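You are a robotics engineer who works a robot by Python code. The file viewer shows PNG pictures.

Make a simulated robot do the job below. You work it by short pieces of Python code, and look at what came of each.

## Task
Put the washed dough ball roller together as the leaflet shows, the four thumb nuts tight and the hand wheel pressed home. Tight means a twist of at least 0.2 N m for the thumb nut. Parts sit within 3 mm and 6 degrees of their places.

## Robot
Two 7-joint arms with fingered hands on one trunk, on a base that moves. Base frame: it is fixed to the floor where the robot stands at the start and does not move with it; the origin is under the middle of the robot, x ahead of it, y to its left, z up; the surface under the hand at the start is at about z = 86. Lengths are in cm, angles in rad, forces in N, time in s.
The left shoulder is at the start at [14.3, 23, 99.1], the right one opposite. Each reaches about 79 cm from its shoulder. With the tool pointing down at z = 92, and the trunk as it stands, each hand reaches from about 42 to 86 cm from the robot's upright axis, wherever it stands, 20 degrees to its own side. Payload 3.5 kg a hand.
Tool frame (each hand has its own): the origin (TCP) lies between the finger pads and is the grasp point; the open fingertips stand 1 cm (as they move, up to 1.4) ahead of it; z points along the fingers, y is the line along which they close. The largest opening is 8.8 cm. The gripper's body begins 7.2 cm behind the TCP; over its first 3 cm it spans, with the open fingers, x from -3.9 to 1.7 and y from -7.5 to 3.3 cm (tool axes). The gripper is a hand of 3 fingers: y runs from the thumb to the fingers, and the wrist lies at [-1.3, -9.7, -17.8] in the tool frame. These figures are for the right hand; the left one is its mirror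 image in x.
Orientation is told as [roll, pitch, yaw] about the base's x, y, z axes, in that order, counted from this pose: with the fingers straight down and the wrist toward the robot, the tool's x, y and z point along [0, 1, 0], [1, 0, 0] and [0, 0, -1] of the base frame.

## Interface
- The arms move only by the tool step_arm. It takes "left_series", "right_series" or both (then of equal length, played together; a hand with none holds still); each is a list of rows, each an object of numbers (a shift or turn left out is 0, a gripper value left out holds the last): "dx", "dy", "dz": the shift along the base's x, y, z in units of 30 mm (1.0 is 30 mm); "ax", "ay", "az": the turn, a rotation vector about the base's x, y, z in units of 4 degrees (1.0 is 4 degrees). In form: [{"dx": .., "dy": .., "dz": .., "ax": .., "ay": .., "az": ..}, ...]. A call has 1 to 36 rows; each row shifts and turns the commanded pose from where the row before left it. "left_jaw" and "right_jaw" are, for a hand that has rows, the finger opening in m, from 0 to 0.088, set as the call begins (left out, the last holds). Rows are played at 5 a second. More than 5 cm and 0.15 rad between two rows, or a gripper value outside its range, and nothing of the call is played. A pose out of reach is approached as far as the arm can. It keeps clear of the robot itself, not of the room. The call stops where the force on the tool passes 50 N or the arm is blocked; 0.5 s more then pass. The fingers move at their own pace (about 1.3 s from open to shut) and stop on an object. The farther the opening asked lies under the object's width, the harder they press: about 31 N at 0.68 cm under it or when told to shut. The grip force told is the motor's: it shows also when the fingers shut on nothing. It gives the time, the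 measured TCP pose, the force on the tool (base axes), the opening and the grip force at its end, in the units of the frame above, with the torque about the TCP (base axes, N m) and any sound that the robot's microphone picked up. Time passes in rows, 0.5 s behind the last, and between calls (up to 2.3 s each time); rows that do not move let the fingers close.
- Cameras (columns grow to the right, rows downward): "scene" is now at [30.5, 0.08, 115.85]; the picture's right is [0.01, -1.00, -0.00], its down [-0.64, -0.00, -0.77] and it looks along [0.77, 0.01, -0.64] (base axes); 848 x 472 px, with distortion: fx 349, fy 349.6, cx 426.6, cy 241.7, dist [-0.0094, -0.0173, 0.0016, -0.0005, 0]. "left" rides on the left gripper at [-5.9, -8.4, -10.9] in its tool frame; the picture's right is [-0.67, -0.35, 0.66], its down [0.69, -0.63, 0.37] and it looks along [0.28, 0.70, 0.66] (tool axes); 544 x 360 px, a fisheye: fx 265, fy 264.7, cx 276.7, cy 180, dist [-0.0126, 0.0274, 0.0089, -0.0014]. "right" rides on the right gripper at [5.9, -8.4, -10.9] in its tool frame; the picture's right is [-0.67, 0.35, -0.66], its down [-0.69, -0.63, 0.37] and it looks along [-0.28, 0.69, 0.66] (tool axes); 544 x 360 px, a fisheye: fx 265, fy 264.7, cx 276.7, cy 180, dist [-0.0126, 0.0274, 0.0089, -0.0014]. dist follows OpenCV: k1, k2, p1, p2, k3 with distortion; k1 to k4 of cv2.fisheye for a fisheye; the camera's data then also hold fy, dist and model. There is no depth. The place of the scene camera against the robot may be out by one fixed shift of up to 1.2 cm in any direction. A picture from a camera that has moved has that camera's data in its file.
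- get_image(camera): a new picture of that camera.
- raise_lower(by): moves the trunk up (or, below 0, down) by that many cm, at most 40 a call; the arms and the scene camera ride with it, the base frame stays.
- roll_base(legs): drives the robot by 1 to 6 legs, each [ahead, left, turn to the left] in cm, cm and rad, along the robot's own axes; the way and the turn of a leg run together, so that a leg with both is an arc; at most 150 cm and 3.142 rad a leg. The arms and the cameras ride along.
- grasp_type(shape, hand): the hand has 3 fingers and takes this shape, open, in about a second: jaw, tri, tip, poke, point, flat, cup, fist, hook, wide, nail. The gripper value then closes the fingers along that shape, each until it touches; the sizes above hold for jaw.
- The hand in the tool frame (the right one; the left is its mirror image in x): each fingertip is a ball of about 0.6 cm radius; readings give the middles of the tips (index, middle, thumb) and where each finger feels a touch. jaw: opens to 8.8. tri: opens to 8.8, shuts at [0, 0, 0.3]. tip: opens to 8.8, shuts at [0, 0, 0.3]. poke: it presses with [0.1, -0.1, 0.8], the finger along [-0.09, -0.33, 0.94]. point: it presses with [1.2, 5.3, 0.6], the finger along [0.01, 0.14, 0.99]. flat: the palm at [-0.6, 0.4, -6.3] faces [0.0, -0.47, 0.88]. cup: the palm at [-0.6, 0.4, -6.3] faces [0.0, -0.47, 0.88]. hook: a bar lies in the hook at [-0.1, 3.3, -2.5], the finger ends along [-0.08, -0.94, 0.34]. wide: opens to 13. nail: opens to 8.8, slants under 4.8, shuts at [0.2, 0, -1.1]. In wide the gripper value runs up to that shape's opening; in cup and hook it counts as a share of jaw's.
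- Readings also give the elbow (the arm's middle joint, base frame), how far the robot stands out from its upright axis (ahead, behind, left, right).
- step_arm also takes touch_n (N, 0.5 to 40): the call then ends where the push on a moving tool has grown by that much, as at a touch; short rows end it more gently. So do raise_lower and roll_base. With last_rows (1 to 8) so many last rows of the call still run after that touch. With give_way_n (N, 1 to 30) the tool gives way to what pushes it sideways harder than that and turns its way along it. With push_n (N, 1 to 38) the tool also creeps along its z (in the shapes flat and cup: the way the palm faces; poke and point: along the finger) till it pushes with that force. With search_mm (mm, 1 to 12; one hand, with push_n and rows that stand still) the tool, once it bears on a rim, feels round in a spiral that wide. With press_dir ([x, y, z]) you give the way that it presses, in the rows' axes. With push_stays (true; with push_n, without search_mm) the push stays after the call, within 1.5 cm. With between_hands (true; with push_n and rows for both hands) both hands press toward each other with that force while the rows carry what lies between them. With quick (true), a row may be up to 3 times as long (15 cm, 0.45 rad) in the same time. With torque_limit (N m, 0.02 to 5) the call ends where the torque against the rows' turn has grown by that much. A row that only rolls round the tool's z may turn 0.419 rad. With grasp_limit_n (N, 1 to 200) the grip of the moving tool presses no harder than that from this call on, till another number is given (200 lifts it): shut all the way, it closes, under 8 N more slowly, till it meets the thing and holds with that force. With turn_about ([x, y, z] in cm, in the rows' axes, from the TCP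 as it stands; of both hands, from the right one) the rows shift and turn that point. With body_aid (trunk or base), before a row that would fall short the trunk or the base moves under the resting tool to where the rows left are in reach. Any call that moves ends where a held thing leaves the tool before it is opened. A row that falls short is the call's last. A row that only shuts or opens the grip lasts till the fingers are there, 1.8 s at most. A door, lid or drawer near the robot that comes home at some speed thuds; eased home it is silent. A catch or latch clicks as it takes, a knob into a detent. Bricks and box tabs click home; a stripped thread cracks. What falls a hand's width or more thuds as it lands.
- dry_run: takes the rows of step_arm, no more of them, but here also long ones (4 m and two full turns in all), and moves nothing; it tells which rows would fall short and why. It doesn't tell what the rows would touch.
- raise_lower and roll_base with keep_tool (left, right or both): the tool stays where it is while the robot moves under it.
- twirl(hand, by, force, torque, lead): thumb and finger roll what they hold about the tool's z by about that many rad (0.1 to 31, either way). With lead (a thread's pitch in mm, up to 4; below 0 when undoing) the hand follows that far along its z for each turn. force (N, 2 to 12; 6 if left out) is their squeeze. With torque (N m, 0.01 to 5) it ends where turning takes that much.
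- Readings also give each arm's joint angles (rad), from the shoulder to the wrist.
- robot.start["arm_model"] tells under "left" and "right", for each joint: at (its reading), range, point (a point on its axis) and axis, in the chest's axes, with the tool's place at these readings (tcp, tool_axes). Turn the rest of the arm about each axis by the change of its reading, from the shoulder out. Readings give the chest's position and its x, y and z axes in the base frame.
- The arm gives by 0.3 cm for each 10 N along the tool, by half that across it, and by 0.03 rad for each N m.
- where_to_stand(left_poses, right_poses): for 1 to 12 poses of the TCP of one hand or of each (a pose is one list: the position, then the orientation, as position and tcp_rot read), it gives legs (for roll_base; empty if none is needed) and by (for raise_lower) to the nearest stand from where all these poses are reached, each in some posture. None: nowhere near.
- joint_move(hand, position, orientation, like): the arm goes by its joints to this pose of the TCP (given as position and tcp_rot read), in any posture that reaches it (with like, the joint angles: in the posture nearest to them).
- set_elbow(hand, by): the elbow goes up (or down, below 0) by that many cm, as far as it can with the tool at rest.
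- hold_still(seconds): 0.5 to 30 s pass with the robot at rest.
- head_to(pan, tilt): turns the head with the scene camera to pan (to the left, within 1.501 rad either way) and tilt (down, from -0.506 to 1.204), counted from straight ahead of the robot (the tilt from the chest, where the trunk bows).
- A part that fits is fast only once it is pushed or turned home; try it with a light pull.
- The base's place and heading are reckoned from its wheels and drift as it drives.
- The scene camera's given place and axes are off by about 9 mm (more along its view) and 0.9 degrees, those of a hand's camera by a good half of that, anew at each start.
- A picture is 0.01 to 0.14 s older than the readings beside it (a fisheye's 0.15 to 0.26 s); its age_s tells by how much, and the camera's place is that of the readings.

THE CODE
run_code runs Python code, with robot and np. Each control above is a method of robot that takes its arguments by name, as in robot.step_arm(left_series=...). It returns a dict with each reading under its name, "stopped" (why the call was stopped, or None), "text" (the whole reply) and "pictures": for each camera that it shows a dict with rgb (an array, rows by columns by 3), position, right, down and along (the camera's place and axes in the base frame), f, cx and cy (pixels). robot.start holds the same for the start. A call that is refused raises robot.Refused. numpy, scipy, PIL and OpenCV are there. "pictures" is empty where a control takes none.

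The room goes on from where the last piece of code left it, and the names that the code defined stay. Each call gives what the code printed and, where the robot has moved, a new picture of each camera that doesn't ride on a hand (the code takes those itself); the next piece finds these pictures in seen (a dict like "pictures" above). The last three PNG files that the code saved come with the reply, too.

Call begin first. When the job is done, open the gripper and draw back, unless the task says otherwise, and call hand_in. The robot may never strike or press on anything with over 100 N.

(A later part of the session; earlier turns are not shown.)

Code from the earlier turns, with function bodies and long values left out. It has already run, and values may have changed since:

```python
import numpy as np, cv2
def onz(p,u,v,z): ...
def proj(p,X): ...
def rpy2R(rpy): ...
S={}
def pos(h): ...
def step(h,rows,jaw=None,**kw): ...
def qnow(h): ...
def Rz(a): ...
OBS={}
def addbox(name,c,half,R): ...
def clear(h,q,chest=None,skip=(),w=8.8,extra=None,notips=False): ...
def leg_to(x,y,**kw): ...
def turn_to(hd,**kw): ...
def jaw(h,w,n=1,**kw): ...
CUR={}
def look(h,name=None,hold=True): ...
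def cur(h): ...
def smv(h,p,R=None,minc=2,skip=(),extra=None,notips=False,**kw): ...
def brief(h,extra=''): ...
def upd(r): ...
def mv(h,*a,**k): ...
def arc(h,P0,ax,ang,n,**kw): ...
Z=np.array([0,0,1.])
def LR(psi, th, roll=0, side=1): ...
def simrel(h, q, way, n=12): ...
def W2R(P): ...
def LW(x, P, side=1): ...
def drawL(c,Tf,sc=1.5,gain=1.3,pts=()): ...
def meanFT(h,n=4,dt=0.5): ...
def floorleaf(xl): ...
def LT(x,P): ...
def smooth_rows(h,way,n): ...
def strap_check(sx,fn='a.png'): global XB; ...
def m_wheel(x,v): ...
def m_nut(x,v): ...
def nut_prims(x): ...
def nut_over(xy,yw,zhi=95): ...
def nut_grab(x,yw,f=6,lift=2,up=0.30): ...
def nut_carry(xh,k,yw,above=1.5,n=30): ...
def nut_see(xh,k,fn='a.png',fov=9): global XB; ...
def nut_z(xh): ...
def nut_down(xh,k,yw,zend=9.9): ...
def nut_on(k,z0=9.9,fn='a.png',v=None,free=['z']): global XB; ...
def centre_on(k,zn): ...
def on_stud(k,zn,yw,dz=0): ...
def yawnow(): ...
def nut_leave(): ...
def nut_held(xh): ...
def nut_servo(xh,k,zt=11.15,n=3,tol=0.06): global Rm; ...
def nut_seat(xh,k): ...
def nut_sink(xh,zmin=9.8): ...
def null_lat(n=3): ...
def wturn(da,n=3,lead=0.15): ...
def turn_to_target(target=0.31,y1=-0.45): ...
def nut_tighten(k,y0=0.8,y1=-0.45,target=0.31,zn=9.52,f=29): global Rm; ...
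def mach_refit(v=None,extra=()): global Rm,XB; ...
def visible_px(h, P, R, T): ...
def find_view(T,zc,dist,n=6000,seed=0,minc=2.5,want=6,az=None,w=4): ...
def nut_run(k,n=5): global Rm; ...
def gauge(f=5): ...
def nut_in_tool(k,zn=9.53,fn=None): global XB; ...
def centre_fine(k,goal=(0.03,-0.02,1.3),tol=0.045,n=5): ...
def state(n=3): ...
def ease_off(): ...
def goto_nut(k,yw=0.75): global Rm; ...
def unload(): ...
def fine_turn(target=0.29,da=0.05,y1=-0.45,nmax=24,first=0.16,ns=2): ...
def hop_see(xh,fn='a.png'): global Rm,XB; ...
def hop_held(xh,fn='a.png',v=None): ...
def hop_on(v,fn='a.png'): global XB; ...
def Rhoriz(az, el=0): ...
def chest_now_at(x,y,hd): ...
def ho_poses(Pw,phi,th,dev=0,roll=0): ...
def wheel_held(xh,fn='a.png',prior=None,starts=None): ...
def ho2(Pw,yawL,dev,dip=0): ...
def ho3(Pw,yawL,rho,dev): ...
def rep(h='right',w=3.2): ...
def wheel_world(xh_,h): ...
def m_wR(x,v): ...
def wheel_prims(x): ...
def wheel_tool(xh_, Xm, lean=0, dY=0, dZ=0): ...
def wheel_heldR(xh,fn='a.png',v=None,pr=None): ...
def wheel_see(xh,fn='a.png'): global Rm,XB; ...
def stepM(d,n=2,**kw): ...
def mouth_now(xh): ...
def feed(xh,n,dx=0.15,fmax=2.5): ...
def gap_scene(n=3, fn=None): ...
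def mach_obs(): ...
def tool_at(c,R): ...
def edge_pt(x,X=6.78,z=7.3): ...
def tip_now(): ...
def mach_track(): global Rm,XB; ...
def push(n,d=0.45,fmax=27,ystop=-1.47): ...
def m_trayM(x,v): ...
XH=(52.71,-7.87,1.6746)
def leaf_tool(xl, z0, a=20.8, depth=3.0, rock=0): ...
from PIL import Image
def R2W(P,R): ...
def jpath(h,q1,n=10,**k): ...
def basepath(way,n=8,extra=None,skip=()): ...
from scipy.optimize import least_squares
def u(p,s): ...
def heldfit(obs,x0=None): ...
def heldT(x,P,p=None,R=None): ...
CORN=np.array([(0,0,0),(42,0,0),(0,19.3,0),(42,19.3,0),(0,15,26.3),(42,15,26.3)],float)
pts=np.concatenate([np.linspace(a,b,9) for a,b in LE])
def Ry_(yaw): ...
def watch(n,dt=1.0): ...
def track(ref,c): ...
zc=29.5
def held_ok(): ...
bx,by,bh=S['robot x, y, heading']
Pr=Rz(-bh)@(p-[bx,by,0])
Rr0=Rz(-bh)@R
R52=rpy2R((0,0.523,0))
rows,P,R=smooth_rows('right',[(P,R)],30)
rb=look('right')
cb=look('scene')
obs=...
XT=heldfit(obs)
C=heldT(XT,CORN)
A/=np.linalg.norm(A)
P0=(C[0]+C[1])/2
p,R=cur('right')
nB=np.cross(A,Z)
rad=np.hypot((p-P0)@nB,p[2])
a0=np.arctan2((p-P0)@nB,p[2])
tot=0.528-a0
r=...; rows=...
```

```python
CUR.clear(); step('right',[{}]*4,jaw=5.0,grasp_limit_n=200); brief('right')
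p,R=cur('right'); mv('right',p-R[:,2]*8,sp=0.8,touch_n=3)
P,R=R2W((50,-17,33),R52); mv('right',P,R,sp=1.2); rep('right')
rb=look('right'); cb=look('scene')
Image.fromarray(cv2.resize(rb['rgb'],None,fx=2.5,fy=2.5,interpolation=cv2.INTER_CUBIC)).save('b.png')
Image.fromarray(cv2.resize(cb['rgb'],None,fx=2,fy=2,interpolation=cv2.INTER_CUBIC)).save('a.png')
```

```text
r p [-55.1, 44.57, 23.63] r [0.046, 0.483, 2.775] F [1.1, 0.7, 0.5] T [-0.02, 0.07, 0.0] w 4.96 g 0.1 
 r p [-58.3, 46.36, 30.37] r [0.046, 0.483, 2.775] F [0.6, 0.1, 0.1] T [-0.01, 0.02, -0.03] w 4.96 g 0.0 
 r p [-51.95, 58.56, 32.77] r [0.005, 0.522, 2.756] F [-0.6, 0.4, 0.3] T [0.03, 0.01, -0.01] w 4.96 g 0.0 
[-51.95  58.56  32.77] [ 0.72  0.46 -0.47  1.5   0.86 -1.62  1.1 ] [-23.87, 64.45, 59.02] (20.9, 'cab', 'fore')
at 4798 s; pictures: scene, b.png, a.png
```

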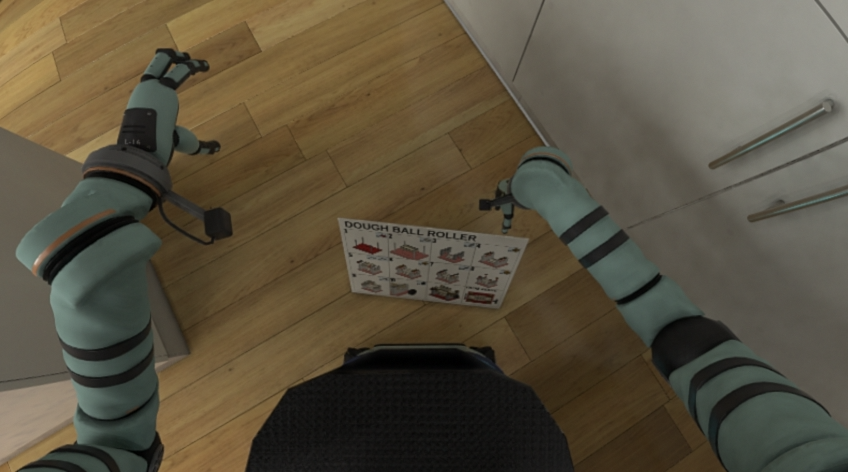

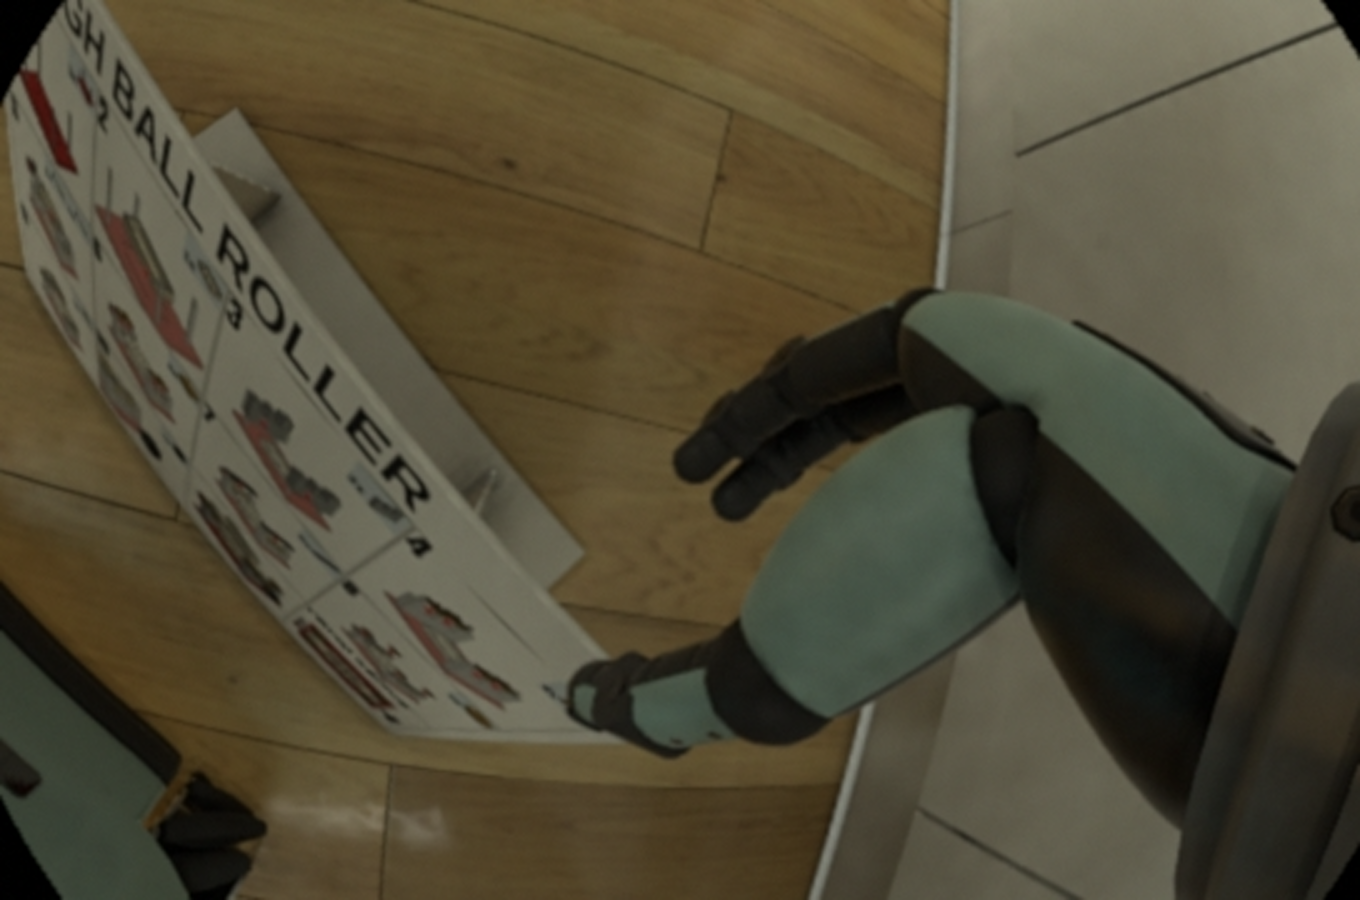

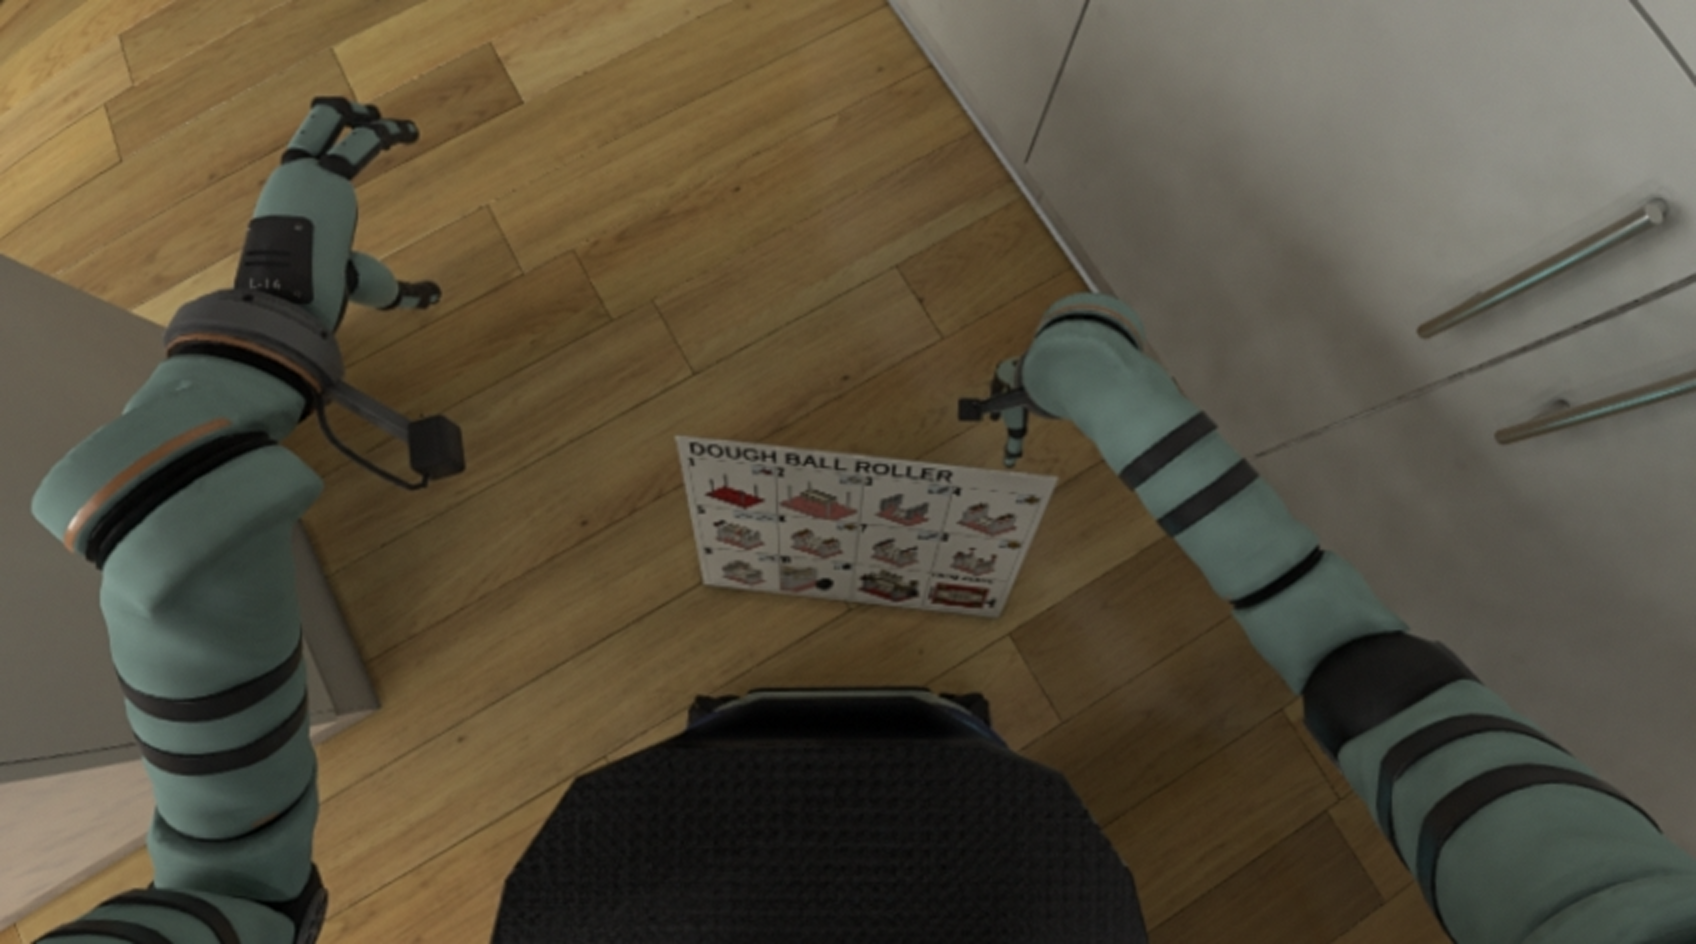

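```python
obs=[(rb,(42,19.3,0.15),u((238,108),2.5),1),(rb,(0,19.3,0.15),u((587,552),2.5),1),(rb,(0,0,0),u((391,733),2.5),1),(rb,(42,0,0),u((24,268),2.5),.5),
     (cb,(42,15,26.3),u((676,435),2),.4),(cb,(0,15,26.3),u((1058,477),2),.4),(cb,(42,0,0),u((705,585),2),.4),(cb,(0,0,0),u((997,617),2),.4)]
r=least_squares(lambda x:np.concatenate([w*(proj(c,LW(x,P))[0]-uv) for c,P,uv,w in obs]),[-33,55,4.2]); print(r.x,r.fun.round(1))
XFL=r.x.copy(); floorleaf(XFL)
hd=XFL[2]-np.pi/2; Pm,Rg=leaf_tool(XFL,0,a=21,depth=3.3); tgt=Pm-Rz(hd)@[46,0,0]; print(hd,tgt)
b0=tuple(S['robot x, y, heading'])
m=basepath([b0,(b0[0],b0[1],hd),(tgt[0],tgt[1],hd)])
if m>2.5:
    turn_to(hd); leg_to(tgt[0],tgt[1]); CUR.clear(); print(S['robot x, y, heading'])
    upd(robot.grasp_type(shape='jaw',hand='left')); jaw('left',5.0,n=3); CUR.clear()
    AR_,AL_=8.0,34.0
    smv('right',leaf_tool(XFL,0,a=AR_,depth=-4.5)[0],Rg,minc=2); rep('right')
    P,R=R2W((54,18,44),Ry_(0)); smv('left',P,R,minc=5); rep('left')
    smv('left',leaf_tool(XFL,0,a=AL_,depth=-4.5)[0],Rg,minc=2); rep('left')
    r6=look('right'); l6=look('left')
    Image.fromarray(np.hstack([drawL(l6,lambda P:LW(XFL,P),sc=1.7),drawL(r6,lambda P:LW(XFL,P),sc=1.7)])).save('b.png')
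```

```text
[-33.13  56.4    4.2 ] [-0.3 -1.4 -0.9 -0.5 -0.2 -1.2  1.   0.9  2.1  1.   2.1  1.4  1.6  0.4  1.9  1.1]
2.6329727083490573 [-15.07  22.28  23.2 ]
(-12.13, 24.12, np.float64(2.6329727083490573)) {'left': (18.5, 'pen', 'fore'), 'right': (5.2, 'fsheet', 'tip')}
(np.float64(-15.069659965462414), np.float64(22.28225434711644), np.float64(2.6329727083490573)) {'left': (17.9, 'pen', 'fore'), 'right': (5.2, 'fsheet', 'tip')}
[-14.66, 22.13, 2.631]
 r p [-52.29, 57.85, 29.93] r [0.002, 0.52, 2.634] F [-0.1, 0.1, 0.4] T [0.02, 0.0, -0.01] w 4.96 g 0.0 
[-52.29  57.85  29.93] [ 0.78  0.35 -0.54  1.34  0.75 -1.52  1.1 ] [-24.29, 61.5, 58.25] (4.1, 'fsheet', 'tip')
 l p [-70.53, 32.88, 43.95] r [0.003, 0.235, 2.629] F [-1.0, 0.6, -0.6] T [0.04, 0.03, -0.01] w 4.98 g 0.1 
[-70.53  32.88  43.95] [ 0.6   0.21 -0.11  1.91  0.64 -1.86  0.91] [-47.74, 8.56, 56.78] (18.1, 'fsheet', 'tip')
 l p [-64.76, 35.37, 30.04] r [0.005, 0.521, 2.631] F [-0.4, -0.8, 0.3] T [0.01, -0.04, -0.03] w 4.98 g 0.1 
[-64.76  35.37  30.04] [ 0.72  0.23 -0.36  1.34  0.63 -1.57  0.98] [-50.42, 11.4, 57.3] (4.0, 'fsheet', 'tip')
at 4812 s; pictures: scene, b.png
```

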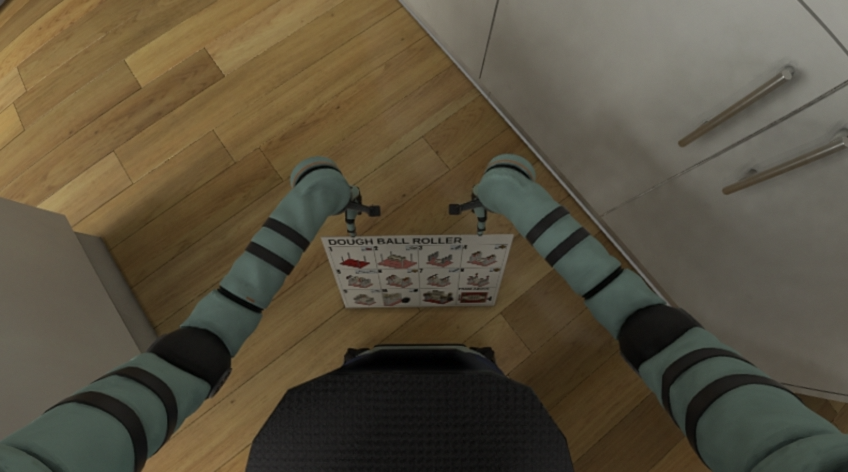

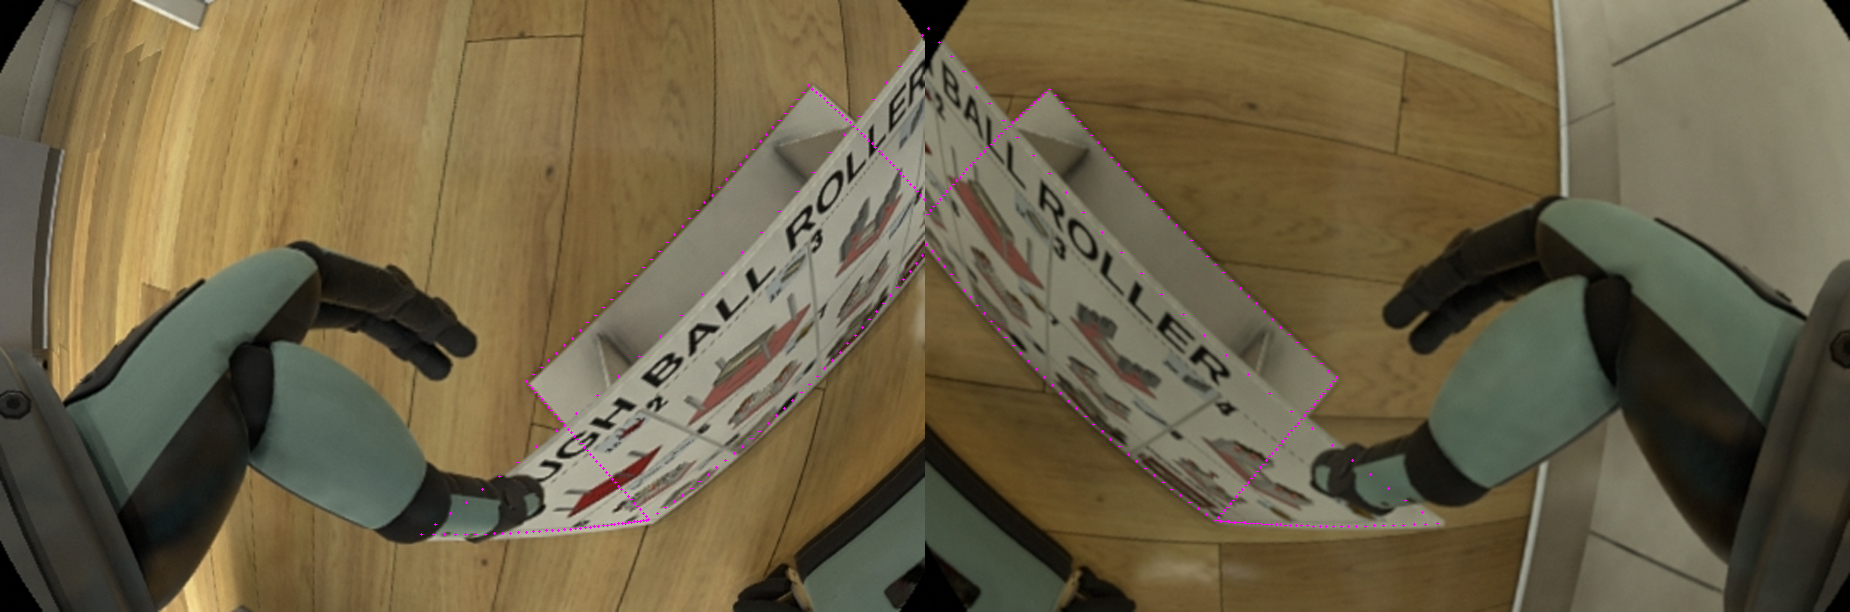

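```python
HB=('left','right')
def step2(rl,rr,jaw=None,**kw):
    a=dict(left_series=rl,right_series=rr)
    if jaw is not None: a['left_jaw']=a['right_jaw']=jaw/100.
    return upd(robot.step_arm(**a,**kw))
def go2(tl,tr,n,**kw):
    L=smooth_rows('left',tl,n); Rr_=smooth_rows('right',tr,n)
    r=step2(L[0],Rr_[0],**kw)
    if r['stopped']: CUR.clear(); print('STOP',r['stopped'])
    else: CUR['left']=L[1:]; CUR['right']=Rr_[1:]
    return r
def shift2(d,n,**kw):
    return go2([(cur('left')[0]+d,cur('left')[1])],[(cur('right')[0]+d,cur('right')[1])],n,**kw)
def arc2(P0,ax,ang,n,**kw):
    L=arc('left',P0,ax,ang,n); Rr_=arc('right',P0,ax,ang,n)
    r=step2(L[0],Rr_[0],**kw)
    if r['stopped']: CUR.clear(); print('STOP',r['stopped'])
    else: CUR['left']=L[1:]; CUR['right']=Rr_[1:]
    return r
def st2(dt=0.7,tips=True):
    upd(robot.hold_still(seconds=dt)); Fl,Fr=np.array(S['left_mean force']),np.array(S['right_mean force'])
    print(S['time_s'],'L',Fl,'R',Fr,'sum',Fl+Fr,'gap',np.linalg.norm(pos('left')-pos('right')).round(2),'touch',[sum(t is not None for t in (S.get(h+'_touch') or [])) for h in HB])
    if tips: print('     ',S['left_fingertips'],S['right_fingertips'])
    return Fl+Fr
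r=go2([leaf_tool(XFL,0,a=AL_,depth=3.2)],[leaf_tool(XFL,0,a=AR_,depth=3.2)],16,touch_n=3)
assert not r['stopped']; st2()
step2([{}]*2,[{}]*2,jaw=1.8)
step2([{}],[{}],jaw=0,grasp_limit_n=6); st2()
step2([{}],[{}],jaw=0,grasp_limit_n=13); st2(); print(S['left_gripper_force'],S['right_gripper_force'])
A=LR(XFL[2],0)[:,0]; P0=LW(XFL,(21,0,0))
r=arc2(P0,-A,0.28,14); st2()
if not r['stopped']:
    shift2(Z*1.3,8)
    for i in range(5): st2(2.0)
```

```text
4817.3 L [ 0.27  0.11 -0.05] R [ 0.12 -0.05 -0.52] sum [ 0.39  0.06 -0.57] gap 26.09 touch [0, 0]
      [[-0.46, 2.98, 0.27], [0.99, 3.06, 0.28], [-0.01, -3.11, 0.29]] [[0.52, 3.08, 0.32], [-0.83, 3.09, 0.33], [0.0, -3.18, 0.31]]
4821.4 L [ 0.39 -0.5   0.25] R [0.03 0.37 0.01] sum [ 0.42 -0.13  0.26] gap 26.1 touch [3, 3]
      [[-0.47, 0.18, 0.23], [0.87, 0.23, 0.22], [0.02, -1.02, 0.2]] [[0.47, 0.15, 0.29], [-0.86, 0.35, 0.28], [0.02, -0.93, 0.15]]
4822.8 L [-0.21  0.48  1.43] R [-0.07 -0.68  0.04] sum [-0.28 -0.2   1.47] gap 26.15 touch [3, 3]
      [[-0.67, 0.13, 0.25], [0.88, 0.22, 0.28], [-0.15, -0.86, 0.18]] [[0.27, 0.17, 0.27], [-1.02, 0.28, 0.16], [-0.1, -0.73, 0.24]]
12.9 12.9
4826.8 L [-0.15  0.51  0.3 ] R [-0.32  0.49 -0.86] sum [-0.47  1.   -0.56] gap 26.0 touch [3, 3]
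      [[-0.39, 0.05, 0.3], [0.84, 0.17, 0.16], [-0.07, -0.86, 0.35]] [[0.32, 0.27, 0.31], [-0.86, 0.34, 0.23], [-0.1, -0.73, 0.24]]
4830.4 L [ 0.23 -0.16 -1.23] R [-0.05  0.12 -1.36] sum [ 0.18 -0.04 -2.59] gap 26.01 touch [3, 3]
      [[-0.39, 0.05, 0.3], [0.73, 0.19, 0.26], [-0.04, -0.87, 0.3]] [[0.32, 0.27, 0.31], [-0.83, 0.39, 0.3], [-0.1, -0.73, 0.24]]
4832.4 L [-0.02  0.03 -1.41] R [-0.21  0.04 -1.32] sum [-0.23  0.07 -2.73] gap 25.98 touch [3, 3]
      [[-0.5, 0.14, 0.29], [0.96, 0.27, 0.29], [-0.02, -0.76, 0.42]] [[0.32, 0.27, 0.31], [-0.83, 0.39, 0.3], [-0.1, -0.77, 0.25]]
4834.4 L [ 0.24  0.08 -1.37] R [-0.31 -0.3  -1.38] sum [-0.07 -0.22 -2.75] gap 25.99 touch [3, 3]
      [[-0.56, 0.2, 0.26], [0.96, 0.27, 0.29], [-0.02, -0.76, 0.42]] [[0.32, 0.27, 0.31], [-0.83, 0.39, 0.3], [-0.1, -0.77, 0.25]]
4836.4 L [-0.15 -0.54 -1.29] R [ 0.02  0.71 -1.49] sum [-0.13  0.17 -2.78] gap 26.01 touch [3, 3]
      [[-0.55, 0.2, 0.31], [0.66, 0.18, 0.2], [-0.08, -0.93, 0.3]] [[0.32, 0.27, 0.31], [-0.83, 0.39, 0.3], [-0.1, -0.77, 0.25]]
4838.4 L [ 0.35  0.33 -1.29] R [-0.38 -0.37 -1.59] sum [-0.03 -0.04 -2.88] gap 25.97 touch [3, 3]
      [[-0.41, 0.15, 0.27], [0.89, 0.21, 0.18], [-0.01, -0.84, 0.2]] [[0.32, 0.27, 0.31], [-0.83, 0.39, 0.3], [-0.1, -0.77, 0.25]]
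at 4838 s; pictures: scene
```

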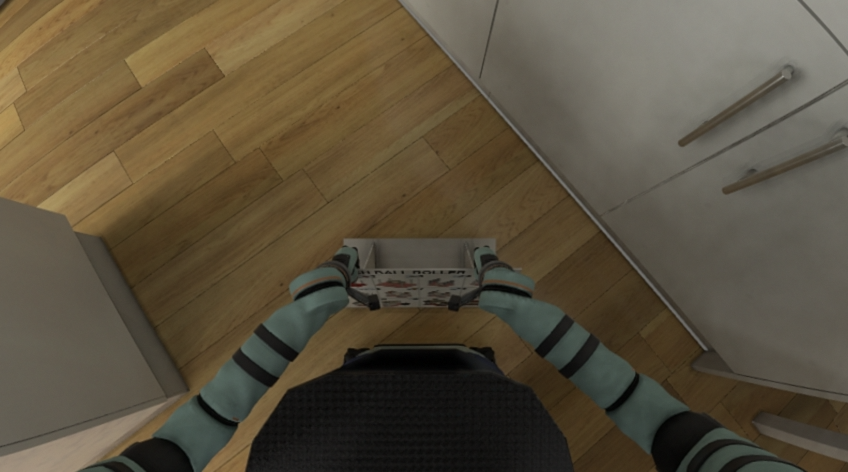

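```python
for k in ('fsheet','ffoot','fg0','fh0','fg1','fh1'): OBS.pop(k,None)
Pn,Rn=leaf_tool((0,0,0),0,a=AR_,depth=3.2)
EXL=np.c_[(LW((0,0,0),pts)-Pn)@Rn,np.full(len(pts),0.5)]
bh=S['robot x, y, heading'][2]
shift2(Rz(bh)@[6,0,3.0],14); st2(); rep('left'); rep('right')
print(W2R(pos('left')),W2R(pos('right')),S['stands out'])
# table legs
for nm,uv in (('legA',(757,418)),):
    print(onz(seen['scene'],*uv,0))
addbox('legA',[*onz(seen['scene'],757,420,0)[:2],40],[3,3,40],np.eye(3))
b0=tuple(S['robot x, y, heading'])
m=basepath([b0,(-27,13,b0[2]),(-27,13,1.4),(-27,13,0.104)],n=14,extra=EXL)
print(m)
```

```text
4842.2 L [ 0.43  0.29 -1.53] R [-0.32 -0.18 -1.56] sum [ 0.11  0.11 -3.09] gap 26.1 touch [3, 3]
      [[-0.41, 0.15, 0.27], [0.89, 0.21, 0.18], [0.01, -0.87, 0.25]] [[0.27, 0.26, 0.34], [-0.83, 0.39, 0.3], [-0.1, -0.77, 0.25]]
[-60.86  32.84  30.31] [ 0.44  0.28 -0.46  1.66  0.28 -1.32  1.04] [-43.96, 4.92, 56.58] (23.1, 'pen', 'fore')
[-47.83  55.45  30.29] [ 0.51  0.39 -0.61  1.67  0.33 -1.35  1.23] [-15.6, 59.68, 57.33] (26.7, 'cab', 'fore')
[45.55 13.25 30.31] [ 45.23 -12.85  30.29] [50.6, 26.2, 36.8, 39.9]
[ 27.84 101.96  -0.  ]
(-27, 13, 2.631) {'left': (13.8, 'pen', 'fore'), 'right': (19.4, 'cab', 'held')}
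(-27, 13, 1.4) {'left': (13.8, 'pen', 'fore'), 'right': (16.6, 'cab', 'held')}
(-27, 13, 0.104) {'left': (24.5, 'cab', 'hand'), 'right': (16.5, 'cab', 'held')}
13.8
at 4842 s; pictures: scene
```

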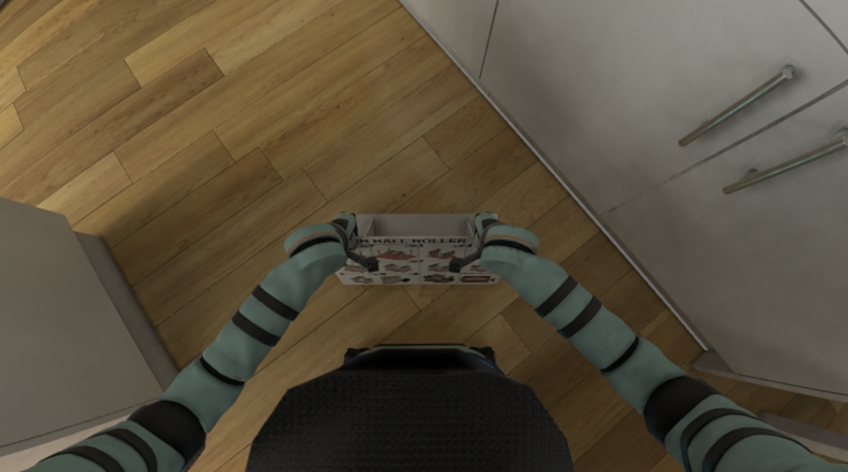

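```python
def hold_ok():
    F=st2(0.5); assert F[2]<-1.8 and all(S.get(h+'_touch') for h in HB),'hold lost?'
leg_to(-27,13,touch_n=12); CUR.clear(); hold_ok()
turn_to(1.4,touch_n=12); hold_ok()
turn_to(0.104,touch_n=12); hold_ok(); CUR.clear()
print(S['robot x, y, heading']); rep('left'); rep('right')
upd(robot.head_to(pan=0,tilt=0.35))
```

```text
4846.3 L [ 0.27 -0.32 -1.  ] R [-0.26  0.13 -1.79] sum [ 0.01 -0.19 -2.79] gap 26.02 touch [3, 3]
      [[-0.61, 0.16, 0.29], [1.09, 0.24, 0.19], [0.01, -0.87, 0.25]] [[0.27, 0.26, 0.34], [-0.83, 0.39, 0.3], [-0.1, -0.77, 0.25]]
4856.7 L [-2.13  0.03 -1.08] R [ 2.09 -0.45 -1.78] sum [-0.04 -0.42 -2.86] gap 26.15 touch [3, 3]
      [[-0.69, 0.08, 0.23], [0.6, 0.08, 0.24], [-0.13, -0.97, 0.31]] [[0.33, 0.13, 0.31], [-0.97, 0.37, 0.31], [-0.1, -0.77, 0.25]]
4868.2 L [-0.19 -1.25 -0.99] R [ 0.4   1.47 -1.26] sum [ 0.21  0.22 -2.25] gap 26.05 touch [3, 3]
      [[-0.69, 0.08, 0.23], [0.95, 0.26, 0.17], [0.0, -0.91, 0.27]] [[0.33, 0.13, 0.31], [-0.97, 0.37, 0.31], [-0.1, -0.77, 0.25]]
[-27.04, 13.73, 0.081]
[17.22 30.17 30.18] [ 0.44  0.28 -0.46  1.65  0.28 -1.32  1.04] [-12.99, 44.39, 56.61] (34.7, 'apron', 'wrist')
[19.07  4.19 30.31] [ 0.5   0.39 -0.61  1.67  0.33 -1.34  1.23] [-5.37, -17.77, 56.82] (35.7, 'apron', 'wrist')
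at 4870 s; pictures: scene
```

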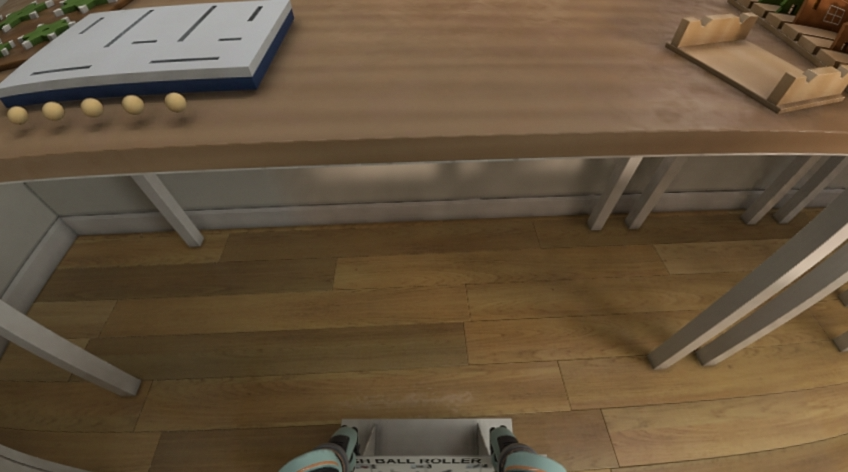

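```python
leg_to(-32,12,touch_n=12); CUR.clear(); hold_ok()
bh=S['robot x, y, heading'][2]
shift2(Rz(bh)@[2,0,12],22); hold_ok(); print(clear('right',qnow('right'),extra=EXL))
r=upd(robot.raise_lower(by=12,touch_n=12)); CUR.clear(); print(r['stopped']); hold_ok(); rep('left'); rep('right'); print(clear('right',qnow('right'),extra=EXL),S['left_tcp_rot'],S['right_tcp_rot'])
```

```text
4872.3 L [ 0.24 -1.65 -1.34] R [ 0.46  1.32 -1.75] sum [ 0.7  -0.33 -3.09] gap 26.03 touch [3, 3]
      [[-0.65, 0.08, 0.29], [0.85, 0.18, 0.24], [-0.12, -0.87, 0.22]] [[0.33, 0.13, 0.31], [-0.97, 0.37, 0.31], [-0.1, -0.77, 0.25]]
4877.6 L [-0.5  -1.39 -0.95] R [-0.1   1.33 -1.91] sum [-0.6  -0.06 -2.86] gap 26.03 touch [3, 3]
      [[-0.49, 0.21, 0.22], [0.85, 0.18, 0.24], [0.01, -0.83, 0.33]] [[0.32, 0.26, 0.33], [-0.97, 0.37, 0.31], [-0.1, -0.77, 0.25]]
(30.6, 'table', 'wrist')
None
4886.4 L [-0.16 -0.56 -1.44] R [-0.01  0.66 -1.43] sum [-0.17  0.1  -2.87] gap 26.06 touch [3, 3]
      [[-0.49, 0.21, 0.22], [1.1, 0.37, 0.3], [0.03, -0.84, 0.22]] [[0.32, 0.26, 0.33], [-0.97, 0.37, 0.31], [-0.1, -0.77, 0.25]]
[14.37 28.71 54.19] [ 0.35 -0.09 -0.1   1.68  0.3  -1.59  0.67] [-19.57, 32.98, 72.46] (24.5, 'table', 'wrist')
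[16.18  2.71 54.24] [ 0.36 -0.01 -0.19  1.69  0.35 -1.62  0.79] [-15.61, -9.53, 72.5] (25.8, 'table', 'wrist')
(25.8, 'table', 'wrist') [-0.004, 0.244, 0.082] [0.0, 0.248, 0.078]
at 4886 s; pictures: scene
```

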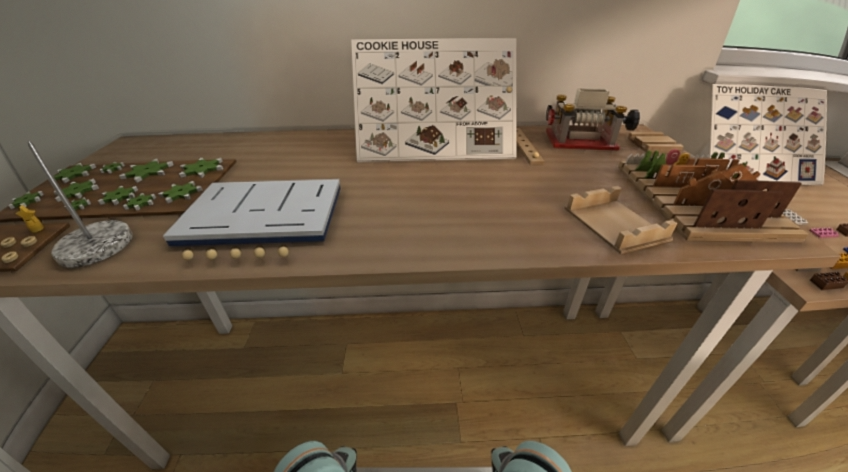

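```python
def dry2(d,n=10):
    L=smooth_rows('left',[(cur('left')[0]+d,cur('left')[1])],n)[0]; Rr_=smooth_rows('right',[(cur('right')[0]+d,cur('right')[1])],n)[0]
    t=robot.dry_run(left_series=L,right_series=Rr_)['text']; return t
print(dry2(Z*10)[:600])
shift2(Z*10,18); hold_ok(); rep('left'); rep('right')
r=upd(robot.raise_lower(by=16,touch_n=12)); CUR.clear(); print(r['stopped']); hold_ok(); rep('left'); rep('right'); print(clear('right',qnow('right'),extra=EXL),S['left_tcp_rot'],S['right_tcp_rot'])
print(dry2(Z*14)[:600])
```

```text
every row is in reach
left fingertips at the last pose, as now bent (base frame): [[14.5, 28.2, 64.0], [14.5, 29.7, 63.9], [13.6, 28.5, 64.3]]
right fingertips at the last pose, as now bent (base frame): [[16.4, 3.0, 64.0], [16.6, 1.7, 64.0], [15.4, 2.6, 64.4]]
4890.8 L [-0.29 -0.51 -1.12] R [-0.14  0.58 -1.04] sum [-0.43  0.07 -2.16] gap 26.01 touch [3, 3]
      [[-0.49, 0.21, 0.22], [1.03, 0.23, 0.21], [0.09, -0.92, 0.33]] [[0.32, 0.26, 0.33], [-0.97, 0.37, 0.31], [-0.1, -0.77, 0.25]]
[14.3  28.64 64.28] [ 0.49  0.2  -0.31  1.96  0.78 -2.09  1.2 ] [-15.44, 40.87, 73.4] (20.2, 'table', 'hand')
[16.25  2.7  64.34] [ 0.49  0.22 -0.34  1.96  0.79 -2.11  1.24] [-10.66, -14.74, 73.7] (21.3, 'table', 'hand')
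None
4901.9 L [-0.53 -0.61 -1.21] R [ 0.05  0.34 -1.71] sum [-0.48 -0.27 -2.92] gap 25.91 touch [3, 3]
      [[-0.49, 0.21, 0.22], [1.03, 0.23, 0.21], [0.0, -0.75, 0.21]] [[0.32, 0.26, 0.33], [-0.97, 0.37, 0.31], [-0.1, -0.77, 0.25]]
[14.42 28.54 80.24] [ 0.39 -0.09 -0.09  1.65  0.47 -1.88  0.79] [-18.67, 32.95, 92.33] (16.9, 'table', 'hand')
[16.28  2.7  80.38] [ 0.38 -0.09 -0.1   1.66  0.47 -1.89  0.81] [-15.18, -7.15, 92.29] (18.2, 'table', 'hand')
(18.2, 'table', 'hand') [-0.004, 0.244, 0.082] [0.0, 0.248, 0.078]
every row is in reach
left fingertips at the last pose, as now bent (base frame): [[14.5, 28.2, 94.0], [14.5, 29.6, 94.0], [13.6, 28.5, 94.3]]
right fingertips at the last pose, as now bent (base frame): [[16.4, 3.0, 94.0], [16.6, 1.7, 94.0], [15.4, 2.6, 94.4]]
at 4902 s; pictures: scene
```

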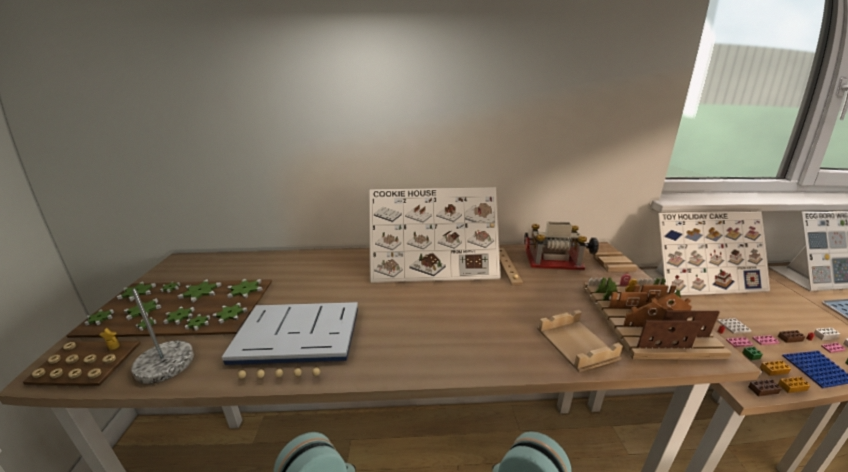

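```python
shift2(Z*14,24); hold_ok(); rep('left'); rep('right'); print(clear('right',qnow('right'),extra=EXL))
r=upd(robot.raise_lower(by=16,touch_n=12)); CUR.clear(); print(r['stopped']); hold_ok(); rep('left'); rep('right'); print(clear('right',qnow('right'),extra=EXL),S['left_tcp_rot'],S['right_tcp_rot'])
d=Z*(122-pos('right')[2]); t=dry2(d); print(t[:200])
if t.startswith('every row'):
    shift2(d,22); hold_ok(); rep('left'); rep('right')
upd(robot.head_to(pan=0,tilt=0.7))
cc=look('scene'); lc=look('left'); rc=look('right')
Image.fromarray(drawL(cc,lambda P:LT(XH,P),sc=2)).save('a.png')
Image.fromarray(np.hstack([drawL(lc,lambda P:LT(XH,P),sc=1.7),drawL(rc,lambda P:LT(XH,P),sc=1.7)])).save('b.png')
```

```text
4908.0 L [-0.29 -0.78 -1.25] R [ 0.12  0.52 -1.51] sum [-0.17 -0.26 -2.76] gap 25.87 touch [3, 3]
      [[-0.49, 0.21, 0.22], [1.08, 0.22, 0.22], [0.1, -0.86, 0.24]] [[0.32, 0.26, 0.33], [-0.97, 0.37, 0.31], [-0.1, -0.77, 0.25]]
[14.53 28.59 94.19] [ 0.66  0.24 -0.29  1.89  1.31 -2.57  1.59] [-10.94, 41.31, 96.95] (20.8, 'table', 'hand')
[16.23  2.78 94.39] [ 0.66  0.24 -0.29  1.9   1.32 -2.6   1.62] [-6.35, -14.15, 97.4] (21.9, 'table', 'hand')
(13.2, 'table', 'held')
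None
4919.1 L [-0.29 -0.37 -1.07] R [ 0.21  0.62 -1.52] sum [-0.08  0.25 -2.59] gap 25.94 touch [3, 3]
      [[-0.58, 0.06, 0.28], [1.16, 0.14, 0.26], [0.12, -0.93, 0.24]] [[0.32, 0.26, 0.33], [-0.97, 0.37, 0.31], [-0.1, -0.77, 0.25]]
[ 14.42  28.54 110.27] [ 0.7   0.41 -0.47  1.77  1.32 -2.29  1.56] [-11.0, 45.56, 117.02] (31.2, 'table', 'tip')
[ 16.29   2.67 110.33] [ 0.7   0.42 -0.49  1.79  1.33 -2.3   1.59] [-5.39, -18.76, 117.21] (32.2, 'table', 'tip')
(11.5, 'table', 'held') [-0.004, 0.246, 0.083] [0.0, 0.248, 0.078]
every row is in reach
left fingertips at the last pose, as now bent (base frame): [[14.5, 28.0, 121.7], [14.3, 29.7, 121.8], [13.5, 28.6, 122.0]]
right fingertips at the last pose, as now bent (base f
4924.2 L [-0.09 -2.19 -1.2 ] R [-0.01  1.82 -1.43] sum [-0.1  -0.37 -2.63] gap 25.97 touch [3, 3]
      [[-0.46, 0.1, 0.26], [1.16, 0.14, 0.26], [0.12, -0.93, 0.24]] [[0.32, 0.26, 0.33], [-0.97, 0.37, 0.31], [-0.1, -0.77, 0.25]]
[ 14.43  28.61 122.06] [ 1.03  0.64 -0.59  1.82  1.83 -2.44  1.9 ] [-6.27, 49.82, 127.88] (40.8, 'table', 'tip')
[ 16.16   2.7  122.15] [ 1.04  0.64 -0.6   1.83  1.86 -2.46  1.94] [-0.44, -21.33, 128.04] (36.7, 'penitems', 'upper')
at 4927 s; pictures: scene, a.png, b.png
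```

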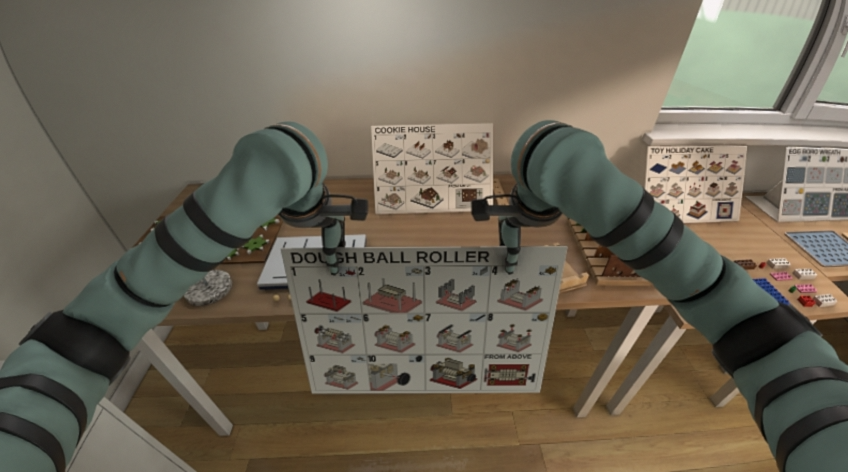

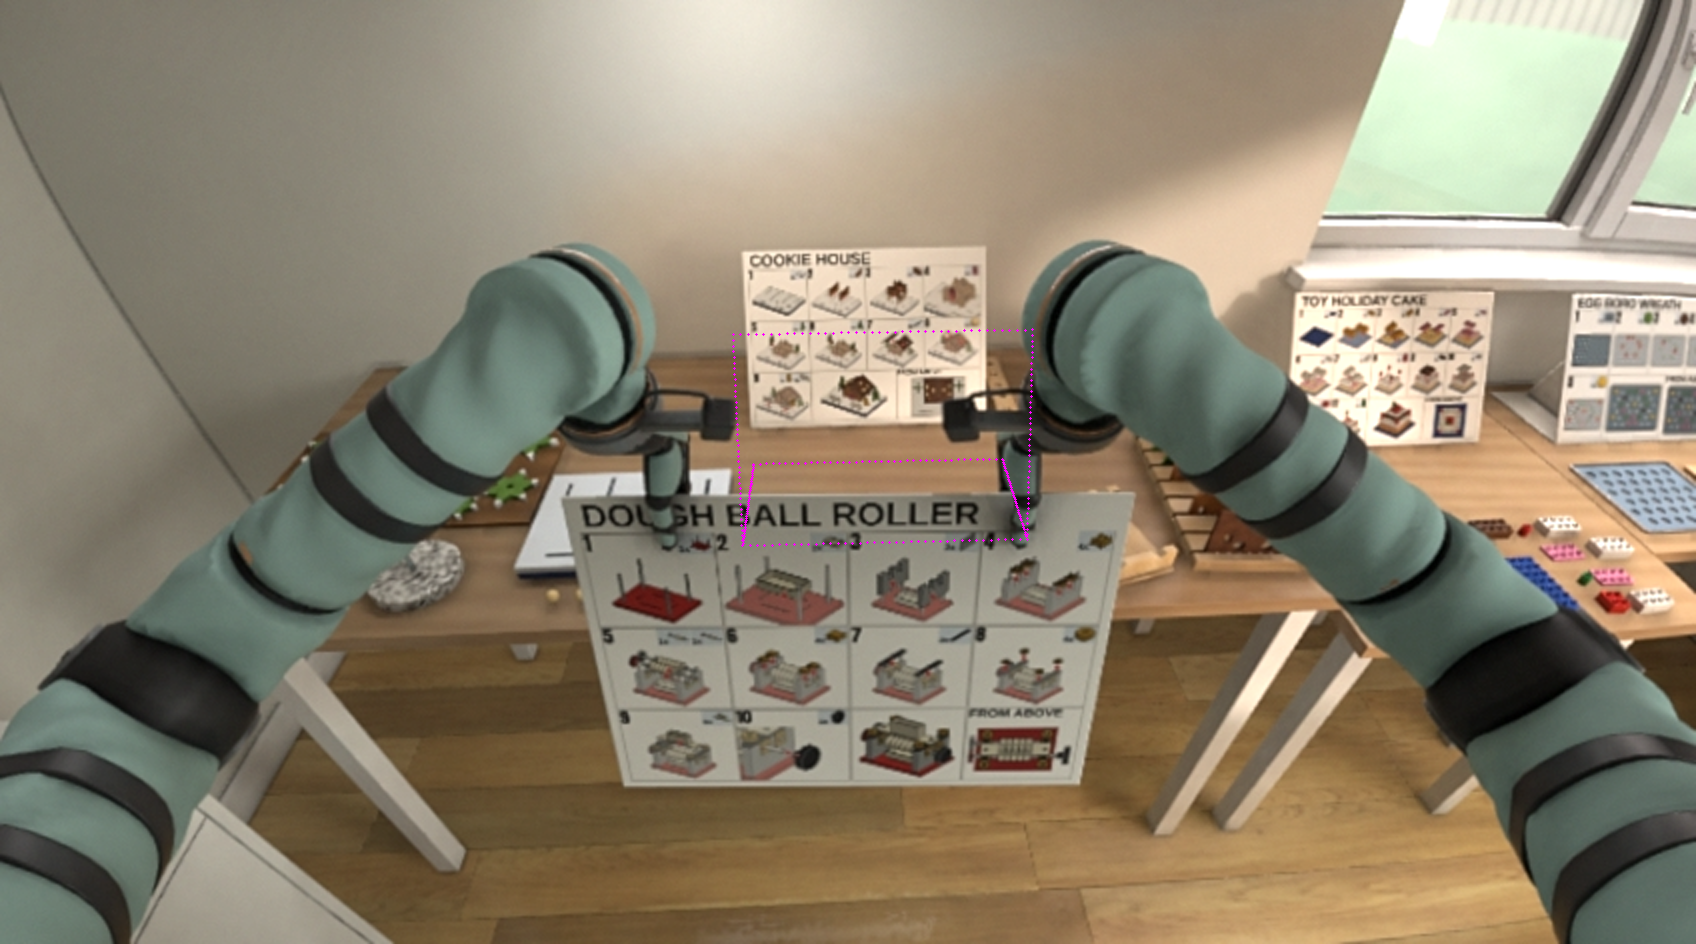

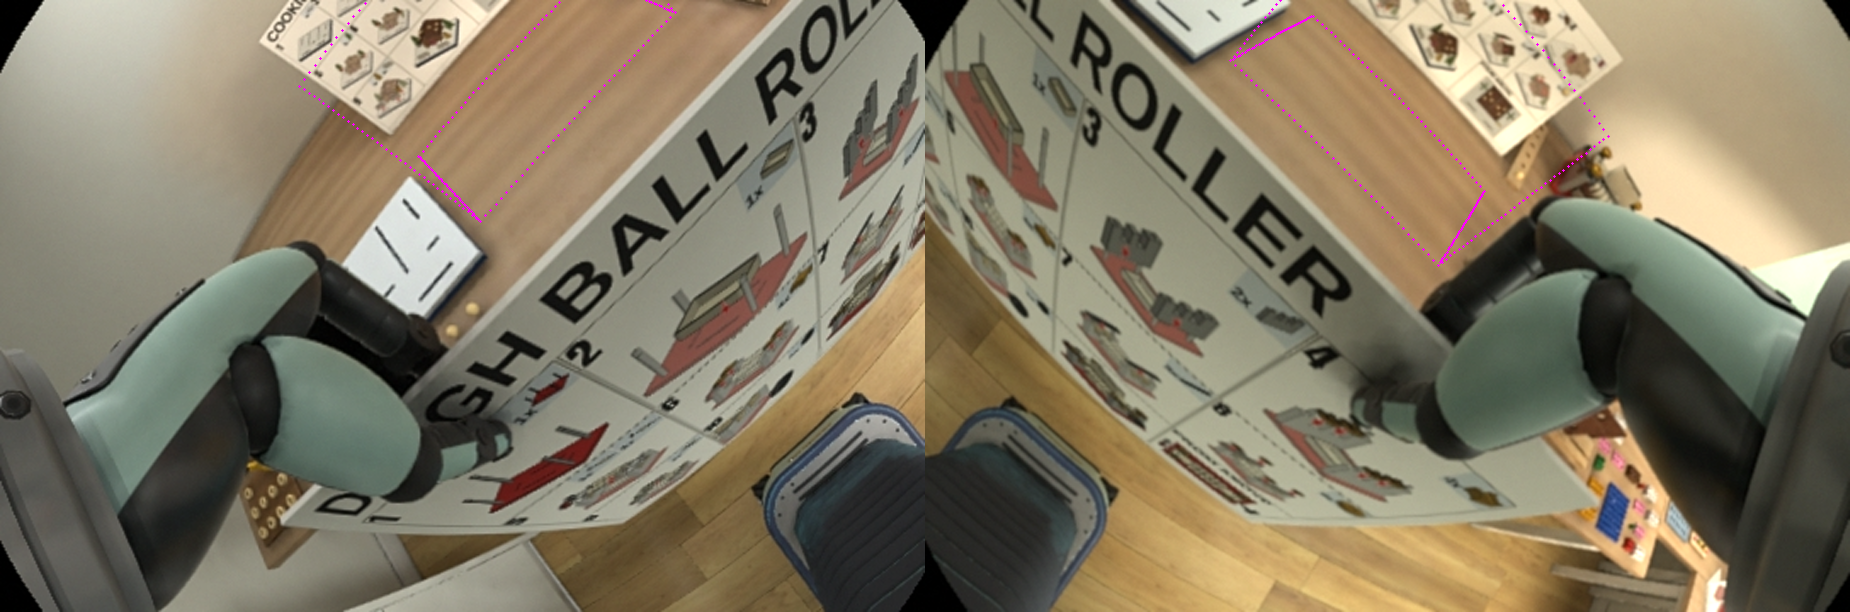

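```python
Pm,Rm=leaf_tool(XH,86.03,a=21,depth=3.2,rock=0.28); mid=W2R((pos('left')+pos('right'))/2); print(Pm,mid)
tgt=Pm-Rz(0.104)@[mid[0]+1.5,mid[1]+1.0,0]; print(tgt)
b0=tuple(S['robot x, y, heading'])
m=basepath([b0,(b0[0],b0[1],0.104),(tgt[0],tgt[1],0.104)],n=14,extra=EXL)
if m>4:
    turn_to(0.104,touch_n=12); leg_to(tgt[0],tgt[1],touch_n=12); CUR.clear(); hold_ok(); print(S['robot x, y, heading'])
    upd(robot.head_to(pan=0,tilt=0.85))
    cc=look('scene'); lc=look('left'); rc=look('right')
    Image.fromarray(drawL(cc,lambda P:LT(XH,P),sc=2,gain=1.0)).save('a.png')
    Image.fromarray(np.hstack([drawL(lc,lambda P:LT(XH,P),sc=1.7),drawL(rc,lambda P:LT(XH,P),sc=1.7)])).save('b.png')
s0=robot.start['pictures']['scene']
Image.fromarray(cv2.resize(s0['rgb'],None,fx=2,fy=2,interpolation=cv2.INTER_CUBIC)).save('c.png')
```

```text
[ 57.19  13.71 112.19] [ 47.2    0.57 122.11]
[  8.91   7.09 112.19]
(-31.71, 11.32, 0.104) {'left': (42.0, 'table', 'tip'), 'right': (19.0, 'table', 'held')}
(np.float64(8.913369313128761), np.float64(7.093161519552285), 0.104) {'left': (31.5, 'pole', 'fore'), 'right': (6.4, 'rollers', 'held')}
4936.8 L [-0.2  -1.25 -1.51] R [ 0.15  1.28 -1.42] sum [-0.05  0.03 -2.93] gap 25.93 touch [3, 3]
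      [[-0.46, 0.1, 0.26], [1.16, 0.14, 0.26], [0.07, -0.86, 0.16]] [[0.32, 0.26, 0.33], [-0.97, 0.37, 0.31], [-0.1, -0.77, 0.25]]
[9.06, 7.22, 0.104]
at 4939 s; pictures: scene, a.png, b.png, c.png
```

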